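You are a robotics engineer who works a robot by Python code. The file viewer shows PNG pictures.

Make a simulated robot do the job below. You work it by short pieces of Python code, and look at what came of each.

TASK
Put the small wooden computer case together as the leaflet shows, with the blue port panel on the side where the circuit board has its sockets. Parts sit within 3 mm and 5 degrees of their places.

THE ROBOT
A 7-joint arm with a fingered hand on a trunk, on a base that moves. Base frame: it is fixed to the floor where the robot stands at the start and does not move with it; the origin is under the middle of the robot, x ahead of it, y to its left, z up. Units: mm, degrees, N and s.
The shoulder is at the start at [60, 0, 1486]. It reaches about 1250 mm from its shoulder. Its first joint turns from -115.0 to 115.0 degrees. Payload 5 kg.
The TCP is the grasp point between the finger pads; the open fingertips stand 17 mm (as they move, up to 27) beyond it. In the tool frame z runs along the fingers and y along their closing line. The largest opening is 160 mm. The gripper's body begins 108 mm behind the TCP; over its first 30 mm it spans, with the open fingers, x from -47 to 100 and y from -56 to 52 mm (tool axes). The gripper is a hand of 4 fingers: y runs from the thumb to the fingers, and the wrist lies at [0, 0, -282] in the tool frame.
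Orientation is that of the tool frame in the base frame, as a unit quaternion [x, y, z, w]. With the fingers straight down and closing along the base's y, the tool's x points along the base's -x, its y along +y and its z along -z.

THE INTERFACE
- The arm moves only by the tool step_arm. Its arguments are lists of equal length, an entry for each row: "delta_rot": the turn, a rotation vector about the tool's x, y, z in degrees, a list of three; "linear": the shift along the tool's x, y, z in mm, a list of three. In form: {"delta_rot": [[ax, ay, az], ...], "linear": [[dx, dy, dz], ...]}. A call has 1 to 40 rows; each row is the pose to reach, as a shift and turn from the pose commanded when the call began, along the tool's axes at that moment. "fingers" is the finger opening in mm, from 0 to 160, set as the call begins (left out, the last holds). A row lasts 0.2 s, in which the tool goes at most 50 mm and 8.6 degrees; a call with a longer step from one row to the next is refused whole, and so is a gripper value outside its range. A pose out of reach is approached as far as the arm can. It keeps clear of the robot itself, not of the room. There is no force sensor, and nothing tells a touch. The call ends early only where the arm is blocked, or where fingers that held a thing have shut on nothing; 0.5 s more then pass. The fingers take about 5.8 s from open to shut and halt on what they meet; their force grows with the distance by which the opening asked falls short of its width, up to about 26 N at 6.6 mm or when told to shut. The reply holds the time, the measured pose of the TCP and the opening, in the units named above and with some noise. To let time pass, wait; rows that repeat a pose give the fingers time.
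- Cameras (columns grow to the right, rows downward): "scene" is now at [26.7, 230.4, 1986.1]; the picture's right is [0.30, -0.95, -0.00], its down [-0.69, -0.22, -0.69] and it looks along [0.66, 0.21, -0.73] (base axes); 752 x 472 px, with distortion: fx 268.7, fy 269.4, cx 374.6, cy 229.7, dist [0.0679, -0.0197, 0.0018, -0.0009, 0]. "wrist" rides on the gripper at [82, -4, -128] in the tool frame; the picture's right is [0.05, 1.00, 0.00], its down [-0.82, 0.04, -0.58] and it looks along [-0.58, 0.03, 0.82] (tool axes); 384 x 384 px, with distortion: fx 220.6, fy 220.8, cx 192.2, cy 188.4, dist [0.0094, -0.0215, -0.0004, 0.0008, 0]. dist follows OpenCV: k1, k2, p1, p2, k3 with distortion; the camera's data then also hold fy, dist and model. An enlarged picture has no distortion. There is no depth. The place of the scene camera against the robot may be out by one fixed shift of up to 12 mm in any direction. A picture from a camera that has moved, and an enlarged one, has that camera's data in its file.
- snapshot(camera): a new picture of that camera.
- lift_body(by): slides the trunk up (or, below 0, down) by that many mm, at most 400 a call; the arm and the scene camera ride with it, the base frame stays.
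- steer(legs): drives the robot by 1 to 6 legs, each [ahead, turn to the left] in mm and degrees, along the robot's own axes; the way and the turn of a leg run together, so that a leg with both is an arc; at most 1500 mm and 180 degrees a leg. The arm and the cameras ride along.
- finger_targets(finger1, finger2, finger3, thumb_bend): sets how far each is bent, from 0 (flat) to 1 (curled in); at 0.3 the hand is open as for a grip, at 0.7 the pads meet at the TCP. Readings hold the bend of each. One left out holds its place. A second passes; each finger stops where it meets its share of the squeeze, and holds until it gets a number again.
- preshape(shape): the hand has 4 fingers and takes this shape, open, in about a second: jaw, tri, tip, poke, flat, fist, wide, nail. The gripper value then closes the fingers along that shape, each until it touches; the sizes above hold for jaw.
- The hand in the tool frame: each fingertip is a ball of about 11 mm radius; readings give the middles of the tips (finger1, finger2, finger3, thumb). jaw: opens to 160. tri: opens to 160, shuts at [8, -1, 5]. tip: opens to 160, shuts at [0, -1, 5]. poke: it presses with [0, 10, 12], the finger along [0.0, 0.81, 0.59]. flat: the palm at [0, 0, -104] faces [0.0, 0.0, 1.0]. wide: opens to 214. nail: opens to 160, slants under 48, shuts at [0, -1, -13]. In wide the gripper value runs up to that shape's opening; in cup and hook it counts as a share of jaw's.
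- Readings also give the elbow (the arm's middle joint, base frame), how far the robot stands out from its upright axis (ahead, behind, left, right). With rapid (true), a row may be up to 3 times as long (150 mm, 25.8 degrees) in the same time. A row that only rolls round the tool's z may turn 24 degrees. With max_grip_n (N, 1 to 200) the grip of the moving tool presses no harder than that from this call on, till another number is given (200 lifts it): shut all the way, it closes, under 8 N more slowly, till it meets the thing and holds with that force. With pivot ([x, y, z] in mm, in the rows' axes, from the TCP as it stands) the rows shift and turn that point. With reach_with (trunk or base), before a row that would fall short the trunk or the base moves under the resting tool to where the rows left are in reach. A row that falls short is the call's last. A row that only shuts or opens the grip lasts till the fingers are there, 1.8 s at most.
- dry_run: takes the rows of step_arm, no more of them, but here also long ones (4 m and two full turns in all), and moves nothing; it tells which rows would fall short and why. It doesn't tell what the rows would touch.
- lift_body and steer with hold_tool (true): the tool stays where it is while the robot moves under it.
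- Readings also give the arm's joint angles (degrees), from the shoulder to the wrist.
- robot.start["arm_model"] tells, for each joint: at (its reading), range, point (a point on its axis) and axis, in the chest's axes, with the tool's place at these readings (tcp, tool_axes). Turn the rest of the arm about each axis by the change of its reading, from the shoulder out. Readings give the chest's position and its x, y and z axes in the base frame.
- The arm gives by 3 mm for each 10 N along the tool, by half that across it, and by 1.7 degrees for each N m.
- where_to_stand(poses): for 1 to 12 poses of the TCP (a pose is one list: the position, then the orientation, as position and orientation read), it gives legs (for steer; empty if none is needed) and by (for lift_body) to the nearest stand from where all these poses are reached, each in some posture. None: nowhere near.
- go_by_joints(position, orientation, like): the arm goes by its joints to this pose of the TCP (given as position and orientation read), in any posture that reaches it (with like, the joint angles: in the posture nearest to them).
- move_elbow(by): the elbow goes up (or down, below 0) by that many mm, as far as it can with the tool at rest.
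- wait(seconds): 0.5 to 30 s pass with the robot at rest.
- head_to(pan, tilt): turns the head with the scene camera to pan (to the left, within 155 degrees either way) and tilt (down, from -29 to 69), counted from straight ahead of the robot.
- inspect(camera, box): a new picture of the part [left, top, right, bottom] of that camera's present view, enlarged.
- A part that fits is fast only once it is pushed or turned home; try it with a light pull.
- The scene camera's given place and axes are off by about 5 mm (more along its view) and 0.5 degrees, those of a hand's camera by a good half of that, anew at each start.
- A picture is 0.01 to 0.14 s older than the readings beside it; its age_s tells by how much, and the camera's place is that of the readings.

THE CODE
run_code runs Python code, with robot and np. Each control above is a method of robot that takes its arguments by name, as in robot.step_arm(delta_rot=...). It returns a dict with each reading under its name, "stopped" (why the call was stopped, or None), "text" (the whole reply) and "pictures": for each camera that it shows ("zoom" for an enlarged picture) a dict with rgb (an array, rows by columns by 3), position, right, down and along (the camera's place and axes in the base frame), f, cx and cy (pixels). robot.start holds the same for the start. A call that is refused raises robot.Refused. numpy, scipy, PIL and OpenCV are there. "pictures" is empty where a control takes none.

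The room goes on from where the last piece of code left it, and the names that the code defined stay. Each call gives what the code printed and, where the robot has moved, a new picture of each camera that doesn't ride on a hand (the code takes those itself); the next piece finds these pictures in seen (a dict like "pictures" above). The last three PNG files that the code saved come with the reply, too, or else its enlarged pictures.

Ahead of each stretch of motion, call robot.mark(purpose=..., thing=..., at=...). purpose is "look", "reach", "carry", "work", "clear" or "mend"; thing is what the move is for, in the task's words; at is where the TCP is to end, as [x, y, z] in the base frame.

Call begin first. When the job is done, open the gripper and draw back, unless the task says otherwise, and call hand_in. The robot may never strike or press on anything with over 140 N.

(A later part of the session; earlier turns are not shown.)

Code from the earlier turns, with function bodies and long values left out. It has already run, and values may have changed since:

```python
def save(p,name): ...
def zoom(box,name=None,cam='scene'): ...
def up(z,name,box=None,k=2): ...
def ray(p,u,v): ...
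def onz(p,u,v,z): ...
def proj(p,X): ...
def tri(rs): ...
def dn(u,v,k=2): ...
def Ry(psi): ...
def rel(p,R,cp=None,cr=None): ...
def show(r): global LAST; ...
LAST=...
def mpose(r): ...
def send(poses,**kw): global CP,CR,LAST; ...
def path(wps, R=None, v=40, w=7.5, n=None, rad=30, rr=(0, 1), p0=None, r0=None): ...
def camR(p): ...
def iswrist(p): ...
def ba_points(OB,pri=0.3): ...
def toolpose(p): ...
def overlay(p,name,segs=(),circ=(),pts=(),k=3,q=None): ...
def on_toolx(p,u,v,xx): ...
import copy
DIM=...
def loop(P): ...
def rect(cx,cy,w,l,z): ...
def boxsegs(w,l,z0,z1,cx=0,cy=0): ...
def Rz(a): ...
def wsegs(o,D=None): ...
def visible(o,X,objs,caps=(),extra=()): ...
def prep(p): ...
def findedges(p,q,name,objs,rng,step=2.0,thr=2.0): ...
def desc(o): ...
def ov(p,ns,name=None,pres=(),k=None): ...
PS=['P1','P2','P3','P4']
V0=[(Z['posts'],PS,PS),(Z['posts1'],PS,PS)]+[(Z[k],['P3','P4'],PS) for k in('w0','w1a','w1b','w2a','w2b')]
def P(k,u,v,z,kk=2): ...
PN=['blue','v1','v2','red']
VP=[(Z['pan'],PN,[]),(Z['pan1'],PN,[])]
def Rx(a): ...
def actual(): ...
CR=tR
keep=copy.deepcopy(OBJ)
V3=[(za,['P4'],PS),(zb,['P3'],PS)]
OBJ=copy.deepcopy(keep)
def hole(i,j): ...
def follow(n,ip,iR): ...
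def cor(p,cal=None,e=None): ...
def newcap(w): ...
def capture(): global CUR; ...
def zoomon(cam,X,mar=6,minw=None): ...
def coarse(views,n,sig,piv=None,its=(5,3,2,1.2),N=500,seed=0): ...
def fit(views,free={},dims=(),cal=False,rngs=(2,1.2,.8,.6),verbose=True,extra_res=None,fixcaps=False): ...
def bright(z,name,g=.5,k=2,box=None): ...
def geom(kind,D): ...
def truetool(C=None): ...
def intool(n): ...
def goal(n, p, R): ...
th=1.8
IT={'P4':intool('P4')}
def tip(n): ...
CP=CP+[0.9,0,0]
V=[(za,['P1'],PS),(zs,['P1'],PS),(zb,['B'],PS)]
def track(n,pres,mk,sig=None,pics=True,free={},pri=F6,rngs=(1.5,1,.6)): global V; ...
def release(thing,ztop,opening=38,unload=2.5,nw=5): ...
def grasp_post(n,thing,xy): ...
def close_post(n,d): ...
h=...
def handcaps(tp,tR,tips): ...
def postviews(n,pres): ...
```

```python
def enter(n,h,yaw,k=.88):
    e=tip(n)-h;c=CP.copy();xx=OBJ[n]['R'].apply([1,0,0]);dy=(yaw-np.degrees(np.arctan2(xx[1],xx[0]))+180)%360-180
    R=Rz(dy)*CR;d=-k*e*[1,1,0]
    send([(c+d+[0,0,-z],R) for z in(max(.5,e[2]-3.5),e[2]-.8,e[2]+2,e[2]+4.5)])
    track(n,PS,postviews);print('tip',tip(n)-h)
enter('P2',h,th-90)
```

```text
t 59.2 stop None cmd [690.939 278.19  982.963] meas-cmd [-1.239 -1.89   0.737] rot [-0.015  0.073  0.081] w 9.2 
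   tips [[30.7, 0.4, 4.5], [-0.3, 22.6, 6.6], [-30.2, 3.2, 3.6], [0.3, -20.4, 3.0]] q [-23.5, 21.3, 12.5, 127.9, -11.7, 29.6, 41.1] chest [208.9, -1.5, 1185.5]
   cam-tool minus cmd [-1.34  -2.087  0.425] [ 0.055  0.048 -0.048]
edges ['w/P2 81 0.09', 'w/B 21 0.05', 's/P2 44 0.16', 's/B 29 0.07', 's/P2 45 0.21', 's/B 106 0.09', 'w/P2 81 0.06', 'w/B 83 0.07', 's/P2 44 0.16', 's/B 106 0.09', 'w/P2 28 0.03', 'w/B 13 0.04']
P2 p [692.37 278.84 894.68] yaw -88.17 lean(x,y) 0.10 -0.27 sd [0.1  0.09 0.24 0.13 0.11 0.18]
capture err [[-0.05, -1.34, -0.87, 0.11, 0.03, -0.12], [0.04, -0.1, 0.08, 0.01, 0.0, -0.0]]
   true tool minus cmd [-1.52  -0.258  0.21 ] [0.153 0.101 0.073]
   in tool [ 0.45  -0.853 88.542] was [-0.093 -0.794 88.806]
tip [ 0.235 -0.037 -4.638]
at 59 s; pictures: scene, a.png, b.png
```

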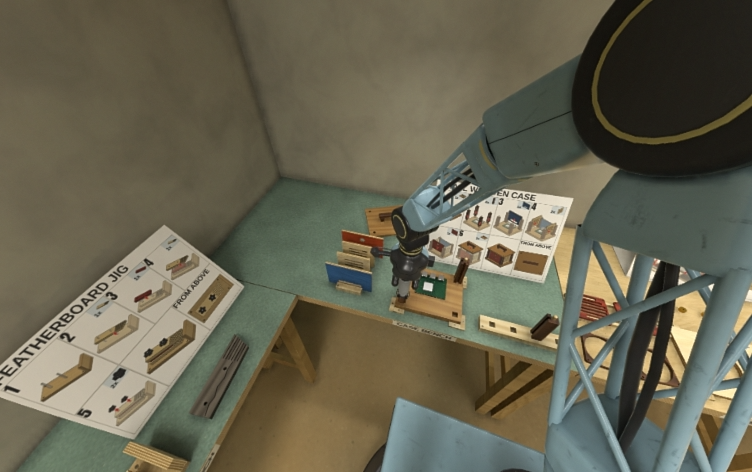

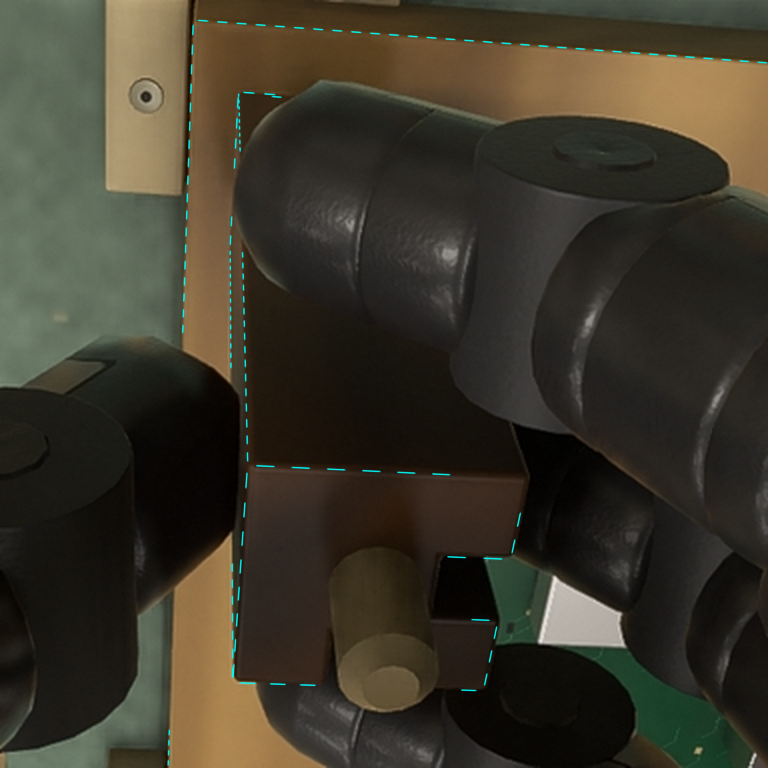

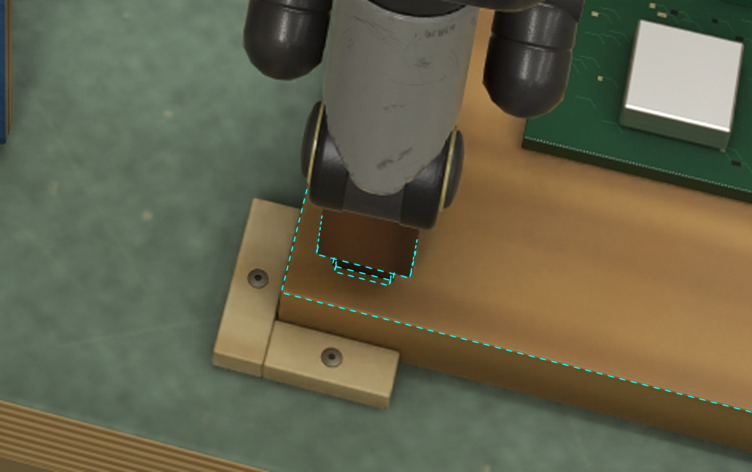

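```python
def home(n,h,thing):
    c=CP.copy();d=(h-(OBJ[n]['p']+OBJ[n]['R'].apply([0,0,85])))*[1,1,0];g=OBJ[n]['p'][2]-h[2]-.5
    robot.mark(purpose='work',thing=thing,at=list(map(float,c+d-[0,0,g])))
    send([(c+d*f-[0,0,z],CR) for f,z in((.5,3),(1,g-3),(1,g+1),(1,g+3.5),(1,g+4.5))])
    OBJ[n]['kind']='post';IT[n]=(IT[n][0]-[0,0,1.3],IT[n][1])
    track(n,PS,postviews,pics=False);e=OBJ[n]['p']-h;print('seat',e);ov(V[1][0],V[1][1],'b.png',PS,k=1);return e
e=home('P2',h,'third corner post')
if np.abs(e).max()<1.2:
    release('third corner post',1040)
    grasp_post('P3','fourth corner post',(705.9,-121.0))
```

```text
t 60.5 stop None cmd [690.532 278.698 967.601] meas-cmd [-1.032 -0.998  2.999] rot [ 0.068 -0.005  0.083] w 9.4 
   tips [[30.7, 0.4, 4.5], [0.2, 23.0, 6.3], [-30.2, 3.2, 3.6], [0.3, -20.4, 3.0]] q [-24.3, 22.7, 11.9, 128.2, -12.5, 27.9, 41.9] chest [208.5, -1.7, 1185.6]
   cam-tool minus cmd [-2.385 -2.273  3.304] [-0.08  -0.053  0.038]
edges ['w/P2 73 0.12', 'w/B 21 0.04', 's/P2 26 0.04', 's/B 17 0.04', 's/P2 26 0.10', 's/B 94 0.10', 'w/P2 72 0.07', 'w/B 85 0.07', 's/P2 26 0.05', 's/B 94 0.11', 'w/P2 17 0.02', 'w/B 12 0.05']
P2 p [692.04 279.27 884.08] yaw -88.07 lean(x,y) -0.22 0.10 sd [0.11 0.1  0.24 0.14 0.11 0.19]
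capture err [[0.93, -1.66, -0.94, 0.17, 0.09, -0.02], [0.02, -0.04, 0.04, 0.0, 0.0, 0.0]]
   true tool minus cmd [-1.473  0.138  2.906] [ 0.098 -0.099  0.112]
   in tool [ 0.081 -1.061 86.472] was [ 0.45  -0.853 87.242]
seat [-0.069  0.316  0.764]
t 62.6 stop None cmd [ 690.532  278.698 1040.   ] meas-cmd [-1.432 -2.998 -0.4  ] rot [ 0.072 -0.005 -0.079] w 37.7 
   tips [[30.6, 28.8, 5.1], [-0.1, 29.8, 6.1], [-30.5, 28.3, 5.7], [-0.4, -31.5, 3.9]] q [-21.9, 15.7, 14.2, 126.3, -8.5, 36.4, 38.2] chest [208.9, -1.4, 1185.5]
t 65.9 stop None cmd [ 704.926 -121.005  973.597] meas-cmd [-1.526 -0.595 -2.897] rot [0.29  0.221 0.188] w 37.6 
   tips [[30.6, 28.8, 5.1], [-0.1, 29.8, 6.1], [-30.5, 28.3, 5.7], [-0.4, -31.5, 3.9]] q [15.7, 18.3, 0.1, 135.1, 1.7, 25.0, -19.3] chest [209.0, -1.7, 1185.5]
   cam-tool minus cmd [-1.191 -0.953 -1.337] [0.161 0.062 0.163]
edges ['w/P3 141 0.10', 's/P3 119 0.08']
P3 p [ 705.39 -121.46  883.75] yaw 0.91 lean(x,y) -0.10 0.04 sd [0.28 0.27 0.37 0.07 0.06 0.2 ]
capture err [[0.41, -0.86, 0.44, 0.06, 0.0, -0.03], [0.05, -0.02, -0.02, 0.0, 0.0, -0.0]]
   true tool minus cmd [-0.792 -0.346 -2.262] [0.214 0.081 0.192]
post axis at pinch level [-0.1    1.023  2.624]
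at 66 s; pictures: scene, b.png, a.png
```

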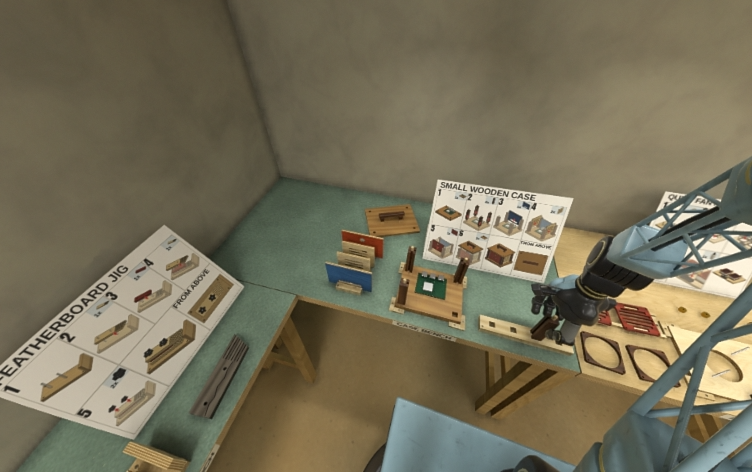

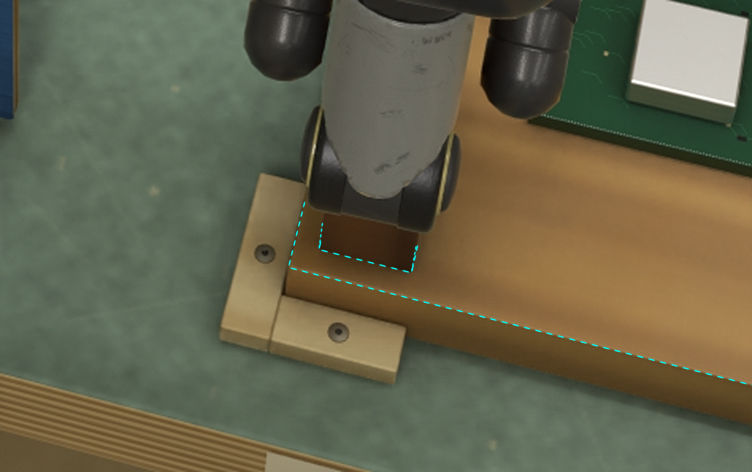

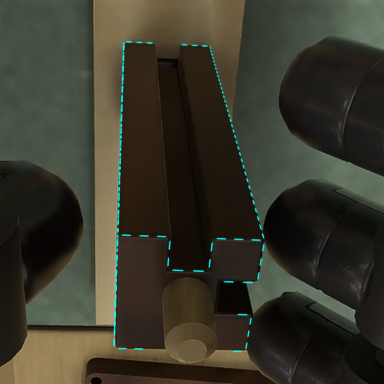

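```python
def close_post(n):
    send([(CP,CR)],fingers=0,max_grip_n=10)
    capture()
    za=zoomon('wrist',wsegs(OBJ[n]),mar=12);zs=zoomon('scene',wsegs(OBJ[n]))
    fit([(za,[n],PS),(zs,[n],PS)],{n:[.5,.5,.5,2,2,3]},rngs=(3,2,1,.6));IT[n]=intool(n);print(IT[n][0])
    ov(za,[n],'c.png',k=1)
def goal(n,p,R,bias=None):
    o=OBJ[n];dR=R*o['R'].inv()
    if bias is None: return np.array(p)+dR.apply(CUR['cp']-o['p']),dR*CUR['cr']
    tp,tR=truetool();return np.array(p)+dR.apply(tp-o['p'])-bias,dR*tR
close_post('P3')
if 8<LAST['gripper_width']<24 and OBJ['P3']['R'].apply([0,0,1])[2]>np.cos(np.radians(1.5)):
    OBJ['P3']['kind']='postT';h=hole(-1,-1)
    robot.mark(purpose='carry',thing='fourth corner post',at=list(map(float,h+[0,0,90])))
    gp,gR=goal('P3',h+[0,0,21],Rz(th),bias=np.array([-1,.3,0]));c=CP.copy()
    ps=[(c+[0,0,z],CR) for z in(3,10,20)]
    ps+=path([c+[0,0,50],gp+[0,0,28],gp],gR,rad=35,rr=(.12,.88),p0=ps[-1][0]);print(len(ps))
    r=send(ps)
    track('P3',PS,postviews,rngs=(2,1.2,.8,.6));print(tip('P3')-h)
```

```text
t 68.2 stop None cmd [ 704.926 -121.005  973.597] meas-cmd [-1.726 -0.495 -2.797] rot [0.21  0.139 0.186] w 11.5 
   tips [[30.2, 3.1, 3.5], [0.3, 22.7, 6.5], [-30.2, 6.0, 2.9], [-0.7, -21.5, 4.1]] q [15.7, 18.3, 0.2, 135.2, 1.7, 24.8, -19.3] chest [208.9, -1.7, 1185.5]
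   cam-tool minus cmd [-1.39  -0.849 -1.124] [ 0.163 -0.031  0.158]
edges ['w/P3 102 0.07', 's/P3 105 0.11']
P3 p [ 705.42 -121.43  883.97] yaw 1.32 lean(x,y) 0.61 -0.04 sd [0.32 0.3  0.39 0.09 0.09 0.22]
capture err [[0.52, -0.97, -0.01, 0.05, -0.04, -0.01], [0.04, 0.04, -0.03, -0.0, 0.0, 0.0]]
   true tool minus cmd [-1.04   0.087 -1.733] [0.21  0.015 0.148]
[-0.881 -1.535 87.895]
12
t 71.1 stop None cmd [696.159 109.287 992.253] meas-cmd [-0.259 -1.887  1.547] rot [ 0.03   0.411 -0.033] w 11.5 
   tips [[30.2, 3.1, 3.5], [0.3, 22.7, 6.5], [-30.2, 5.1, 4.3], [-0.7, -21.5, 4.1]] q [-9.2, 14.9, 6.3, 136.4, -4.2, 26.5, 16.3] chest [208.7, -1.5, 1185.6]
   cam-tool minus cmd [-1.041 -2.593  0.912] [ 0.102  0.285 -0.008]
edges ['w/P3 107 0.12', 'w/B 13 0.09', 's/P3 92 0.13', 's/B 29 0.12', 's/P3 98 0.10', 's/B 71 0.14', 'w/P3 92 0.10', 'w/B 39 0.09', 's/P3 98 0.12', 's/B 84 0.16', 'w/P3 42 0.05', 'w/B 15 0.16']
P3 p [696.21 108.99 905.42] yaw 1.51 lean(x,y) 0.84 0.01 sd [0.11 0.09 0.23 0.05 0.07 0.13]
capture err [[0.23, -2.18, -0.73, 0.02, -0.04, 0.07], [0.12, -0.06, 0.08, 0.01, 0.01, -0.0]]
   true tool minus cmd [-1.091 -0.337  0.226] [ 0.128  0.284 -0.085]
   in tool [-0.454 -2.389 87.031] was [-0.881 -1.535 87.895]
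[-1.666 -0.056  6.047]
at 71 s; pictures: scene, c.png, a.png, b.png
```

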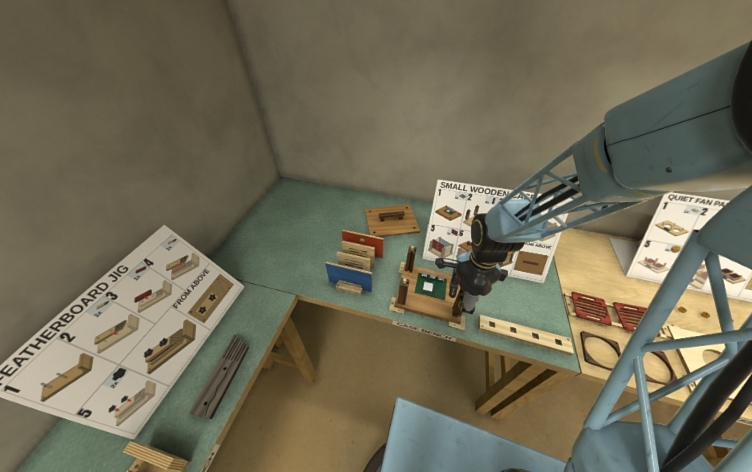

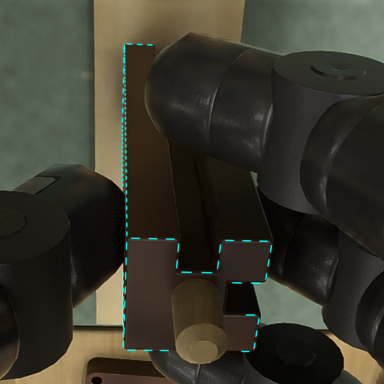

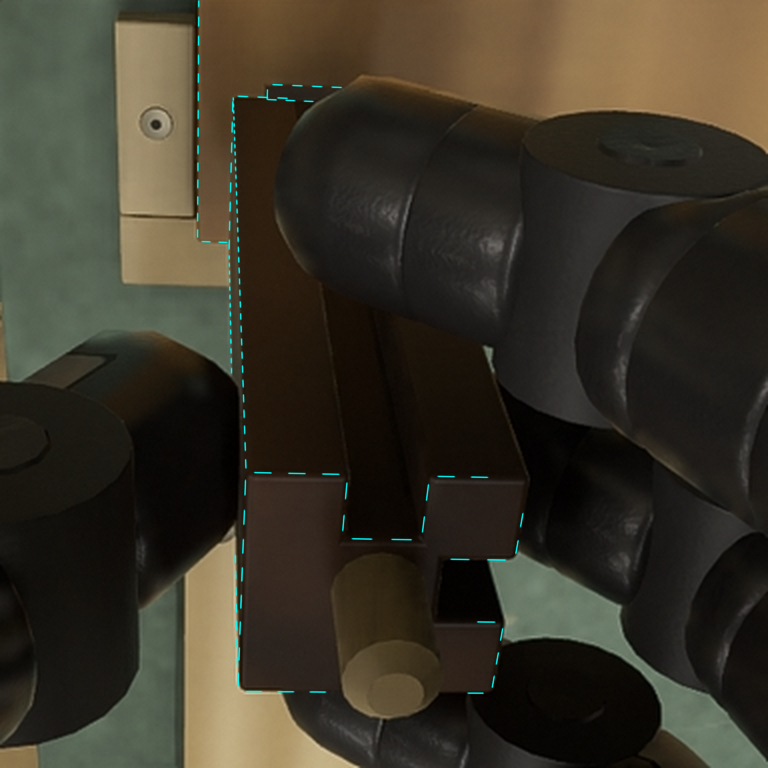

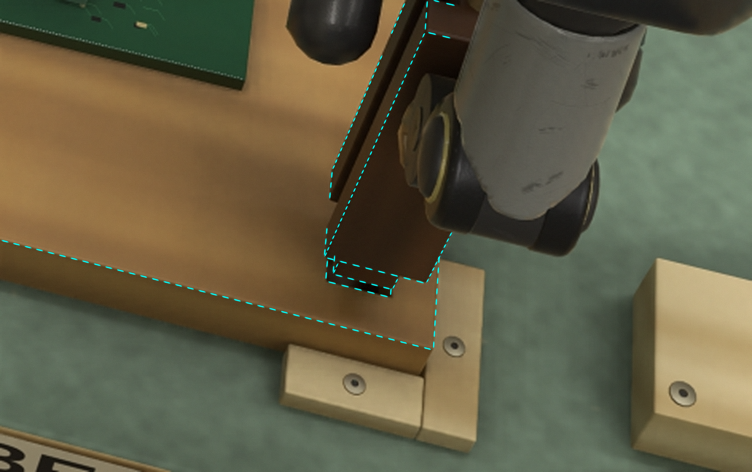

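```python
enter('P3',h,th,k=.85)
e=tip('P3')-h
if e[2]<-3 and np.abs(e[:2]).max()<1:
    e=home('P3',h,'fourth corner post')
```

```text
t 72.4 stop None cmd [697.575 109.334 981.706] meas-cmd [-1.575 -0.534  0.494] rot [ 0.112  0.332 -0.325] w 11.5 
   tips [[30.2, 3.1, 3.5], [0.3, 22.7, 6.5], [-30.2, 5.1, 4.3], [-0.7, -21.5, 4.1]] q [-9.4, 16.2, 6.0, 136.6, -4.5, 25.0, 16.6] chest [208.9, -1.6, 1185.5]
   cam-tool minus cmd [-1.581 -1.158  0.579] [ 0.18   0.14  -0.264]
edges ['w/P3 105 0.10', 'w/B 7 0.04', 's/P3 90 0.08', 's/B 27 0.05', 's/P3 92 0.15', 's/B 71 0.10', 'w/P3 92 0.12', 'w/B 31 0.08', 's/P3 92 0.16', 's/B 82 0.15', 'w/P3 42 0.06', 'w/B 8 0.03']
P3 p [697.32 109.38 895.33] yaw 1.52 lean(x,y) 0.67 0.06 sd [0.1  0.1  0.24 0.06 0.08 0.13]
capture err [[0.26, -0.96, -0.7, 0.02, -0.07, 0.02], [0.09, -0.06, 0.1, 0.01, 0.0, -0.0]]
   true tool minus cmd [-1.623  0.084  0.574] [ 0.2    0.187 -0.323]
   in tool [-0.641 -2.309 86.932] was [-0.454 -2.389 87.031]
tip [-0.502  0.323 -4.05 ]
t 73.7 stop None cmd [696.901 108.898 965.757] meas-cmd [-1.901 -1.098  2.843] rot [ 0.112  0.17  -0.163] w 11.9 
   tips [[30.2, 3.1, 3.5], [0.1, 21.8, 5.5], [-30.2, 5.1, 4.3], [-0.7, -21.5, 4.1]] q [-9.7, 17.9, 5.6, 137.0, -5.1, 22.9, 17.0] chest [209.0, -1.5, 1185.6]
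   cam-tool minus cmd [-1.166 -1.57   1.416] [ 0.115  0.156 -0.28 ]
edges ['w/P3 104 0.12', 'w/B 6 0.09', 's/P3 71 0.07', 's/B 15 0.15', 's/P3 73 0.09', 's/B 56 0.09', 'w/P3 87 0.12', 'w/B 27 0.12', 's/P3 73 0.13', 's/B 67 0.15', 'w/P3 37 0.04', 'w/B 8 0.07']
P3 p [697.56 108.78 884.53] yaw 1.58 lean(x,y) 0.59 0.12 sd [0.11 0.11 0.24 0.06 0.08 0.14]
capture err [[0.49, -0.78, -1.42, 0.07, 0.02, 0.06], [0.07, -0.14, 0.06, 0.01, 0.0, -0.0]]
   true tool minus cmd [-0.794  0.086  2.043] [ 0.193  0.113 -0.316]
   in tool [-0.768 -2.184 83.255] was [-0.641 -2.309 85.632]
seat [-0.078 -0.255  1.149]
at 74 s; pictures: scene, a.png, b.png
```

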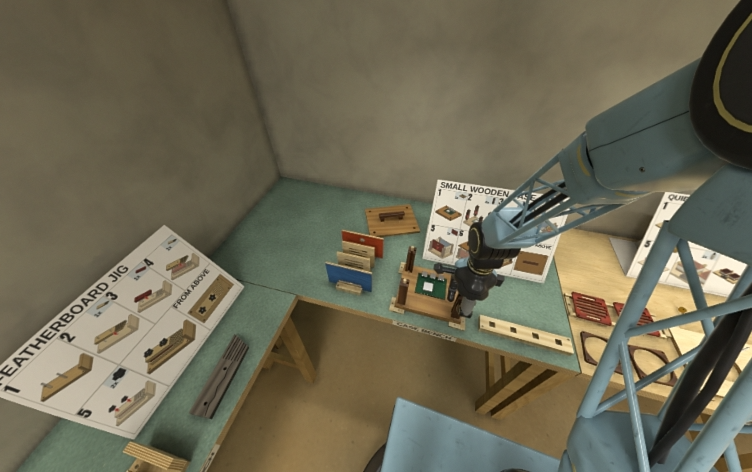

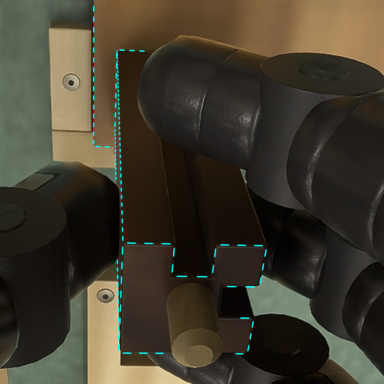

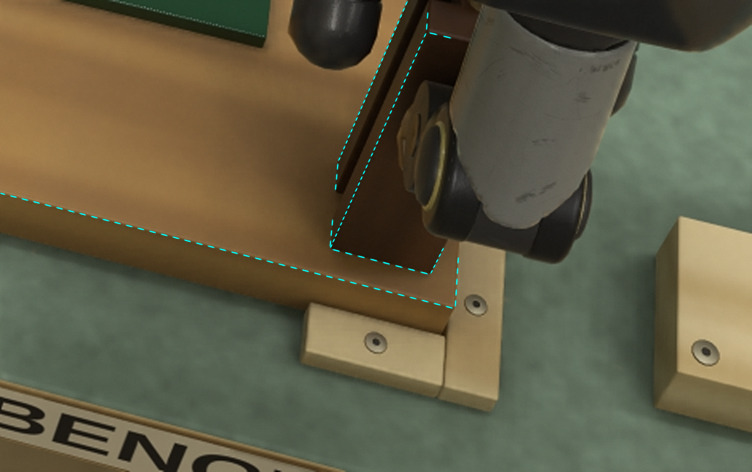

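```python
release('fourth corner post',1042)
CP=CP+[-1,0,0]
Rg=Ry(-88.1)*Rx(-3.5)
pg=np.array([700.5,465.1,959.])-Rg.apply([0,0,5.5])
robot.mark(purpose='reach',thing='blue port panel',at=list(map(float,pg)))
r=send(path([[pg[0],pg[1],1046],pg+[0,0,45]],Rg,rad=30,rr=(0,.8)),fingers=16)
capture();up(CUR['wrist'],'a.png',k=3)
zs=zoomon('scene',[wsegs(OBJ[n]) for n in PS]);up(zs,'b.png')
```

```text
t 76.0 stop None cmd [ 696.901  108.898 1042.   ] meas-cmd [-1.901  1.602  0.3  ] rot [ 0.113  0.172 -0.246] w 38.4 
   tips [[30.0, 29.1, 5.8], [-0.3, 28.8, 6.6], [-30.5, 29.1, 5.8], [0.5, -31.5, 3.6]] q [-8.6, 9.3, 7.0, 134.8, -2.5, 33.5, 14.9] chest [208.8, -1.5, 1185.5]
t 79.0 stop None cmd [ 700.164  465.089 1009.49 ] meas-cmd [ 0.036 -1.989  0.41 ] rot [-0.054  0.094 -0.199] w 16.4 
   tips [[30.1, 18.3, 6.2], [0.6, 17.3, 6.1], [-29.9, 18.4, 5.0], [0.1, -20.0, 4.6]] q [-38.8, 29.5, 12.5, 108.6, -13.4, 41.0, 57.6] chest [208.9, -1.3, 1185.2]
   cam-tool minus cmd [-0.239 -2.    -0.12 ] [-0.075 -0.045 -0.263]
at 79 s; pictures: scene, a.png, b.png
```

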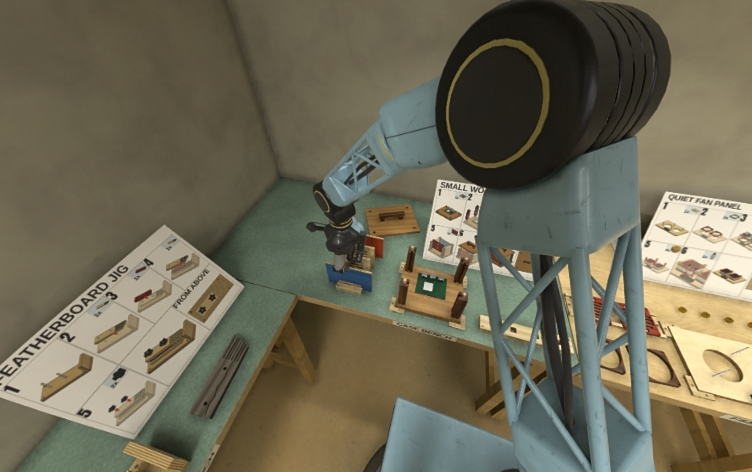

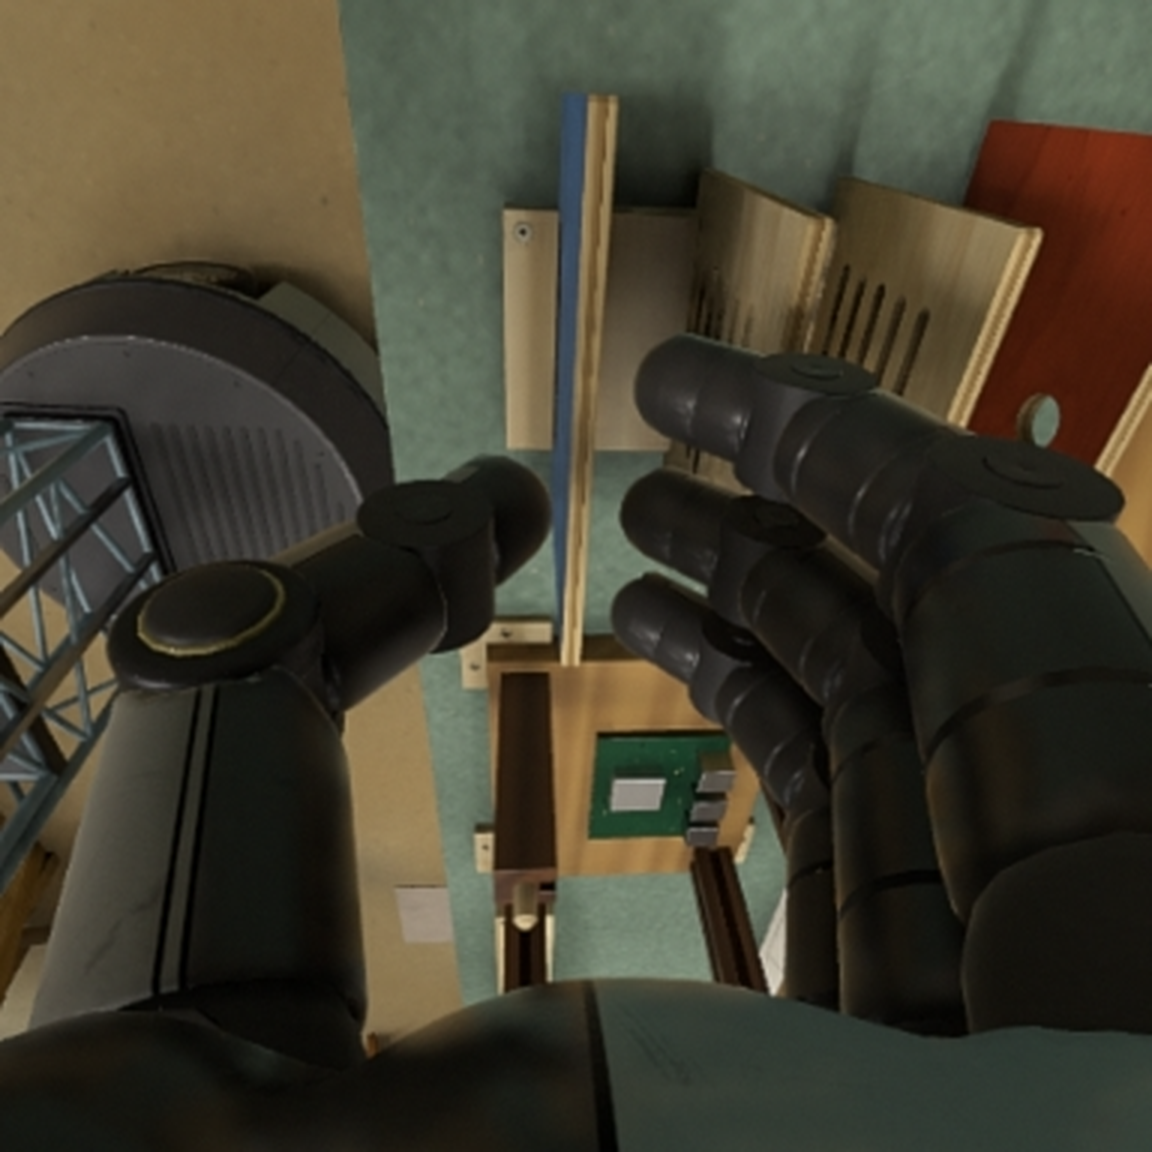

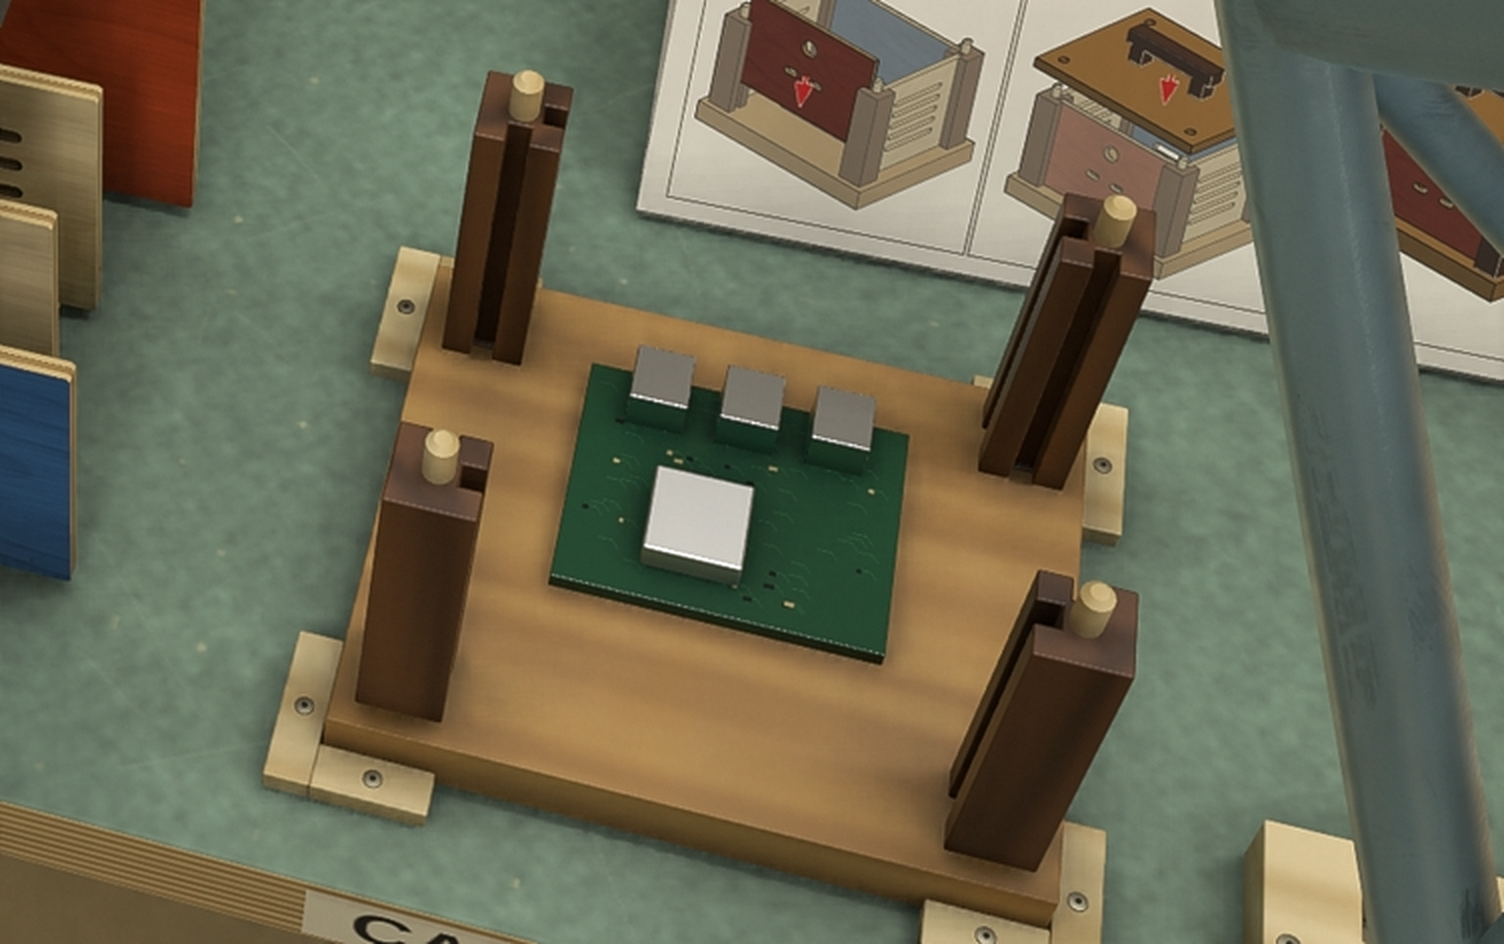

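```python
import time
t0=time.time()
for n in PS: OBJ['R'+n]=copy.deepcopy(keep[n])
RS=['R'+n for n in PS]
VR=[(p,['R'+n for n in ns],RS) for p,ns,_ in V0+V3]
for n in PS: OBJ[n]['R']=Rz(np.degrees(np.arctan2(*OBJ[n]['R'].apply([1,0,0])[1::-1])));OBJ[n]['p'][2]=883.7
ALL=PS+PN
V6=[(zs,PS+['B'],ALL)]+[(zoomon('scene',wsegs(OBJ[n]),minw=8),[n,'B'],ALL) for n in PS]
V6+=[(zoomon('wrist',[wsegs(OBJ[n]) for n in ('P2','P3','P4')]),['P2','P3','P4','B'],ALL)]
def wz(box):
    z=zoom(box,cam='wrist');z['cap']=CUR['wrist']['cap'];z['caps']=CUR['caps'];return z
V7=[(wz([160,20,290,150]),PN,ALL),(wz([255,25,383,153]),PN,ALL),(wz([150,140,240,230]),PN,ALL),(zoomon('scene',[wsegs(OBJ[n]) for n in PN]),PN,ALL)]
DIM['pH']=109.
for n in PN: OBJ[n]['p'][2]=864.
fit(V6,{n:[1,1,.2,.03,.03,3] for n in PS},rngs=(3,1.5))
fit(V6+V7+VP,{n:[5,5,2,.03,3,2] for n in PN},dims=['pl','vl','pt','pH'],rngs=(3,2,1,.6))
ov(V7[0][0],PN,'a.png');ov(V7[1][0],PN,'b.png',k=2);ov(V6[-1][0],['P2','P3','P4','B'],'c.png',k=2);print(time.time()-t0)
```

```text
edges ['s/P1 145 0.16', 's/P2 142 0.18', 's/P3 140 0.09', 's/P4 142 0.12', 's/B 83 0.07', 's/P1 145 0.15', 's/B 37 0.16', 's/P2 142 0.16', 's/B 63 0.14', 's/P3 140 0.08', 's/B 31 0.12', 's/P4 142 0.09', 's/B 26 0.11', 'w/P2 64 0.04', 'w/P4 19 0.19', 'w/B 34 0.17']
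P1 p [822.13 283.1  883.74] yaw -177.35 lean(x,y) -0.01 0.00 sd [0.19 0.08 0.2  0.03 0.03 0.18]
P2 p [692.16 279.1  883.83] yaw -87.82 lean(x,y) -0.01 -0.02 sd [0.11 0.07 0.15 0.03 0.03 0.18]
P3 p [697.99 108.92 883.75] yaw 1.30 lean(x,y) 0.00 0.01 sd [0.15 0.08 0.2  0.03 0.03 0.18]
P4 p [827.52 113.06 883.85] yaw 91.31 lean(x,y) 0.00 0.02 sd [0.17 0.08 0.18 0.03 0.03 0.18]
capture err [[0.1, -0.04, 0.19, 0.0, 0.0, 0.0], [-0.39, -0.81, -0.43, 0.13, -0.01, -0.09]]
edges ['s/P1 145 0.17', 's/P2 142 0.18', 's/P3 140 0.08', 's/P4 142 0.12', 's/B 83 0.07', 's/P1 145 0.15', 's/B 37 0.15', 's/P2 142 0.16', 's/B 63 0.14', 's/P3 140 0.08', 's/B 31 0.11', 's/P4 142 0.09', 's/B 26 0.11', 'w/P2 64 0.06', 'w/P4 15 0.14', 'w/B 36 0.13', 'w/blue 36 0.10', 'w/v1 70 0.08', 'w/v2 15 0.23', 'w/v1 32 0.11', 'w/v2 74 0.07', 'w/red 47 0.04', 'w/blue 48 0.14', 's/blue 120 0.11', 's/v1 48 0.10', 's/v2 66 0.16', 's/red 77 0.13', 's/blue 141 0.10', 's/v1 99 0.07', 's/v2 120 0.12', 's/red 135 0.11', 's/blue 139 0.07', 's/v1 101 0.06', 's/v2 119 0.13', 's/red 120 0.08']
blue p [701.32 464.87 866.79] yaw 1.96 lean(x,y) -0.24 -0.17 sd [0.18 0.1  0.35 0.03 0.1  0.04]
v1 p [751.21 466.05 867.13] yaw 1.91 lean(x,y) -0.26 0.04 sd [0.28 0.11 0.51 0.03 0.16 0.1 ]
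v2 p [800.   467.81 866.51] yaw 1.97 lean(x,y) 0.70 -0.04 sd [0.33 0.11 0.53 0.03 0.19 0.1 ]
red p [851.86 469.76 866.69] yaw 1.98 lean(x,y) -0.39 -0.12 sd [0.4  0.13 0.55 0.03 0.17 0.08]
{'pl': 156.43, 'vl': 116.96, 'pt': 6.11, 'pH': 109.89}
capture err [[0.13, -0.02, 0.21, 0.0, 0.0, -0.0], [-0.55, -0.67, -1.05, 0.18, 0.03, -0.09], [-0.0, 0.01, -0.05, -0.0, -0.0, -0.0], [0.08, -0.0, 0.08, -0.0, 0.01, 0.0]]
18.015474319458008
at 79 s; pictures: a.png, b.png, c.png
```

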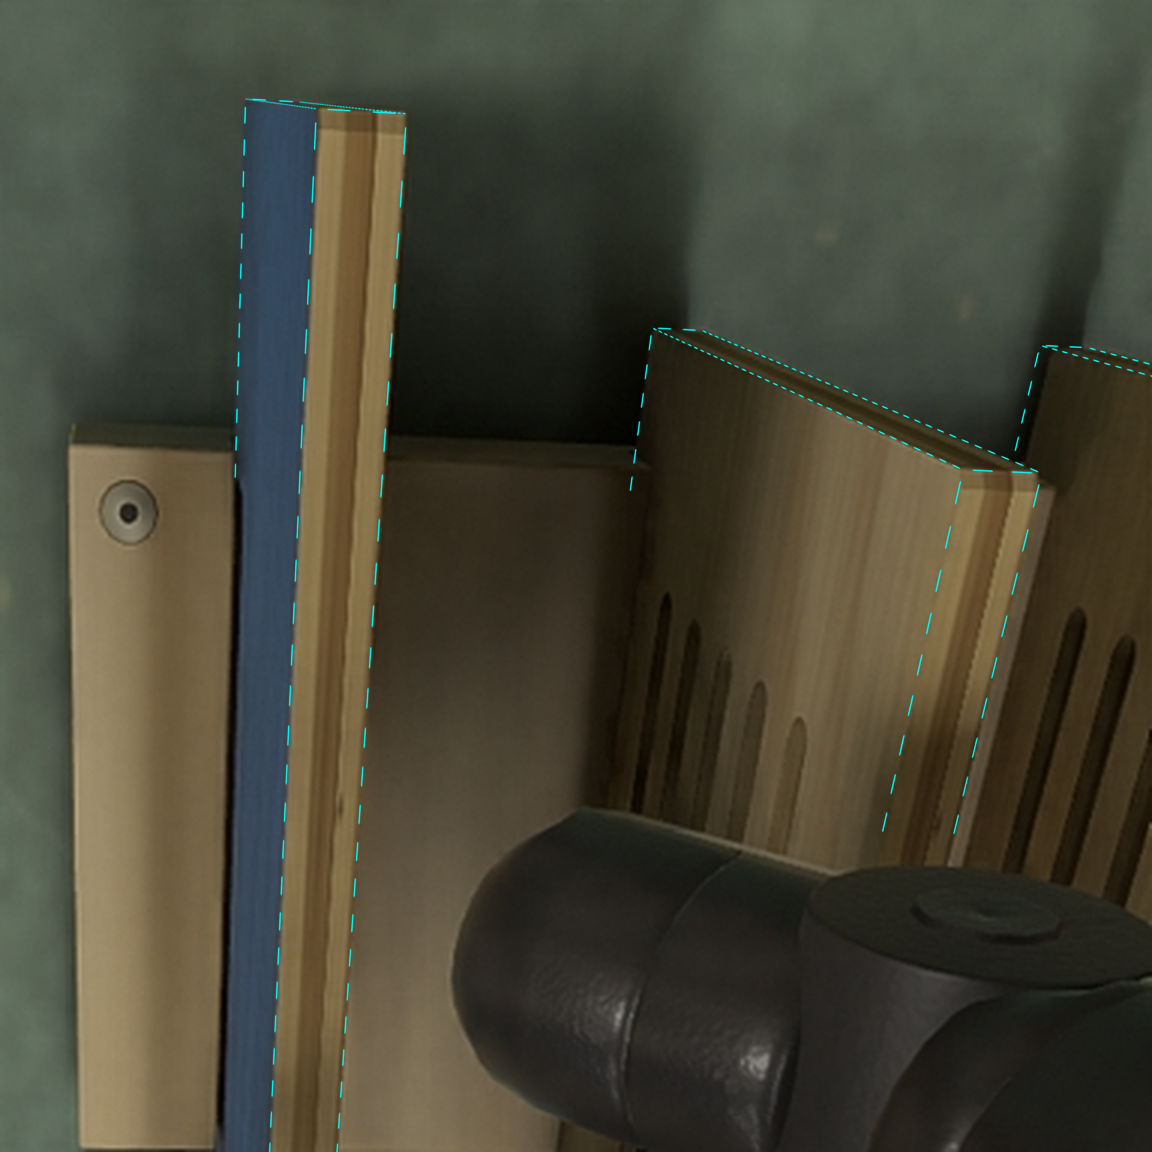

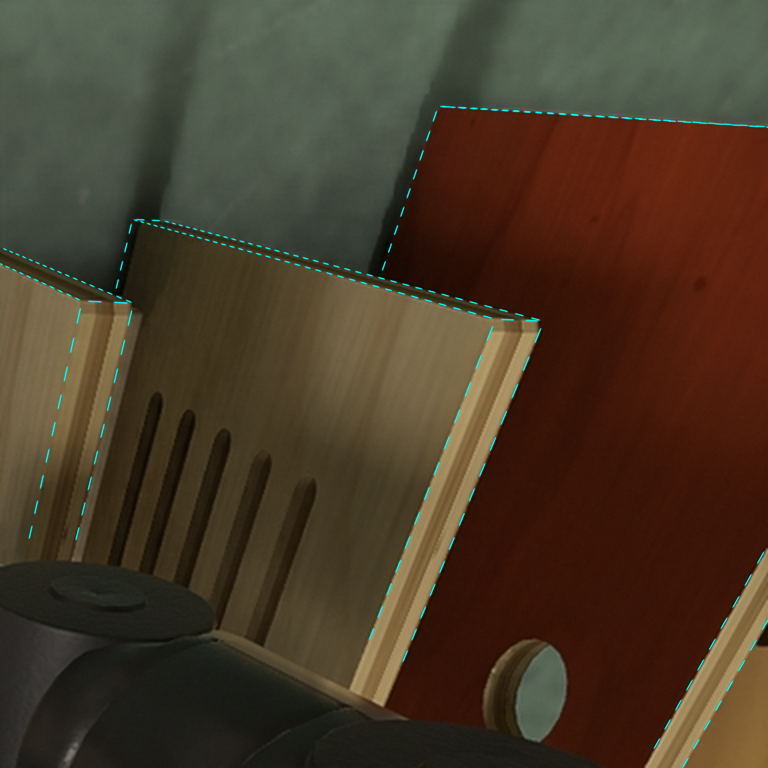

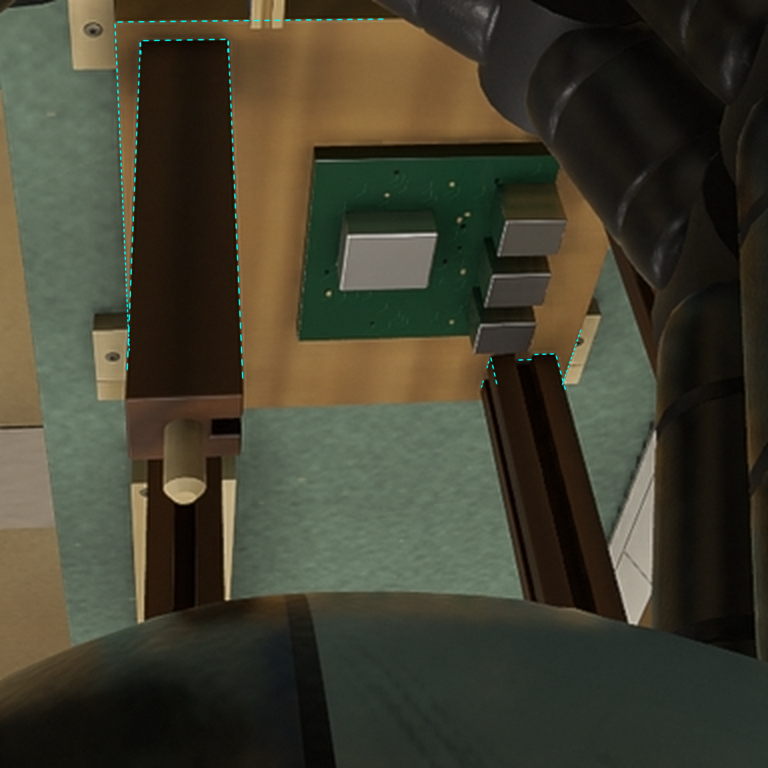

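```python
DIM.update(pH=109.6,pl=156.7,vl=116.9,pt=6.05)
def panel_grasp(n,psi=None):
    o=OBJ[n];xx=o['R'].apply([1,0,0]);yaw=np.degrees(np.arctan2(xx[1],xx[0]))
    Rg=Ry(yaw-90)*Rx(-3.5);return o['p']+o['R'].apply([0,0,95.5])-Rg.apply([0,.3,5.5]),Rg
pg,Rg=panel_grasp('blue');tp,tR=truetool();bias=(tp-CP)*[1,1,0];print(pg,bias)
r=send(path([pg-bias*.8],Rg,v=18))
capture();zw=wz([150,90,300,240]);up(zw,'b.png',k=2)
fit([(wz([160,20,290,150]),PN,ALL),(wz([150,140,240,230]),PN,ALL),(zoomon('wrist',[wsegs(OBJ[n]) for n in ('P2','P3','P4')]),['P2','B'],ALL)],{},rngs=(3,1.5,.8))
IT['blue']=intool('blue');print(IT['blue'][0]+IT['blue'][1].apply([0,0,95.5]))
```

```text
[700.287 464.567 967.757] [-0.854 -0.486  0.   ]
t 80.3 stop None cmd [700.97  464.956 967.757] meas-cmd [ 0.83  -2.456 -0.657] rot [-0.216  0.091 -0.266] w 16.4 
   tips [[30.1, 18.3, 6.2], [0.6, 17.3, 6.1], [-29.9, 18.4, 5.0], [0.1, -20.0, 4.6]] q [-39.8, 32.9, 11.2, 109.3, -14.6, 36.9, 58.6] chest [208.9, -1.5, 1185.2]
   cam-tool minus cmd [ 0.999 -2.433 -1.261] [-0.106  0.028 -0.322]
edges ['w/blue 35 0.09', 'w/v1 48 0.08', 'w/blue 39 0.14', 'w/P2 46 0.05', 'w/B 27 0.09']
capture err [[-1.33, -1.45, -1.16, 0.09, 0.12, -0.02]]
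   true tool minus cmd [-0.16  -0.469 -1.346] [-0.016 -0.055 -0.23 ]
[ 0.1   -0.141  4.124]
at 80 s; pictures: scene, b.png
```

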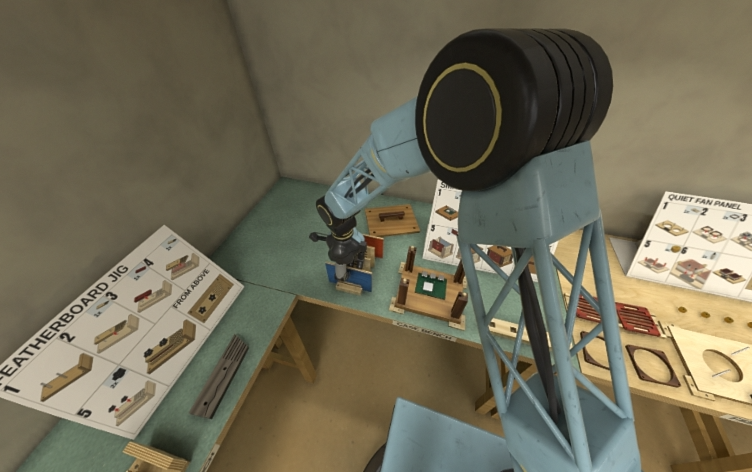

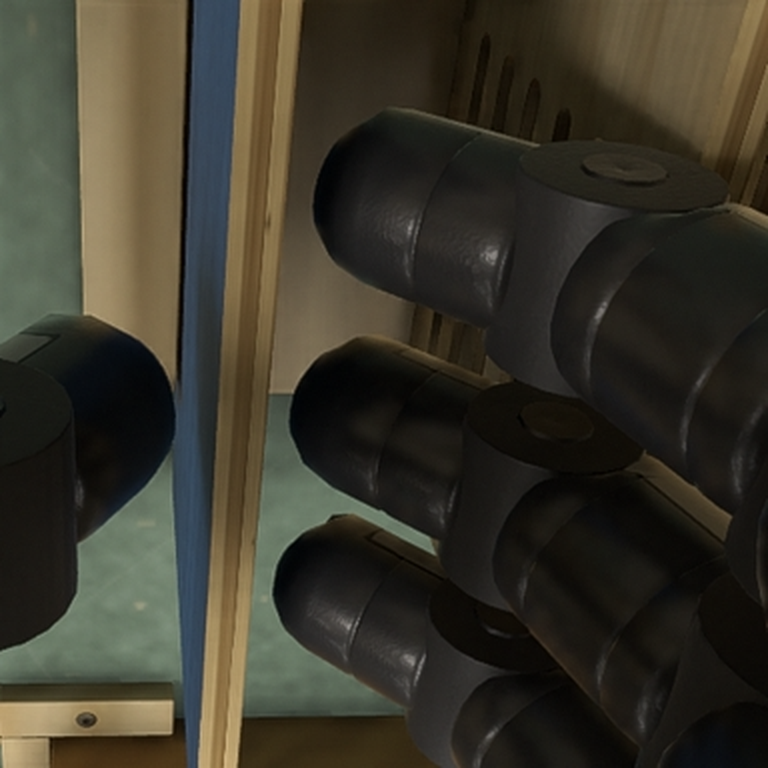

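```python
r=send([(CP,CR)],fingers=0,max_grip_n=16)
def rackviews(n,pres):
    ns=[m for m in PN if OBJ[m]['p'][1]>400]
    return [(wz([150,15,285,150]),ns,pres),(zoomon('scene',wsegs(OBJ[n])),ns+['B'],pres),(wz([140,130,260,250]),ns,pres),(zoomon('wrist',[wsegs(OBJ[m]) for m in PS]),PS+['B'],pres)]
track('blue',ALL,rackviews,pri=[1,1,1,.3,3,1],rngs=(2.5,1.5,.8,.6))
```

```text
t 81.7 stop None cmd [700.97  464.956 967.757] meas-cmd [ 0.83  -2.356 -0.857] rot [-0.131  0.014 -0.346] w 2.9 
   tips [[29.5, 11.6, 6.2], [-0.5, 10.7, 5.8], [-29.3, 11.2, 5.7], [0.9, -14.2, 3.0]] q [-39.8, 32.9, 11.2, 109.3, -14.6, 36.8, 58.7] chest [208.9, -1.4, 1185.2]
   cam-tool minus cmd [ 1.069 -2.278 -1.39 ] [-0.079 -0.015 -0.34 ]
edges ['w/blue 33 0.05', 'w/v1 44 0.05', 's/blue 118 0.09', 's/v1 41 0.14', 's/v2 67 0.17', 's/red 61 0.16', 's/B 35 0.29', 'w/blue 41 0.06', 'w/P2 45 0.06', 'w/B 23 0.11']
blue p [700.83 464.53 867.19] yaw 1.88 lean(x,y) -0.30 0.04 sd [0.17 0.15 0.33 0.09 0.09 0.06]
capture err [[-1.03, -1.34, -1.3, 0.11, 0.04, -0.07], [0.07, 0.01, 0.04, -0.0, 0.01, -0.0]]
   true tool minus cmd [-0.018 -0.272 -1.321] [ 0.024 -0.003 -0.252]
   in tool [-0.191 -6.194 99.055] was [ 0.403 -5.653 99.465]
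at 82 s; pictures: scene, a.png, b.png
```

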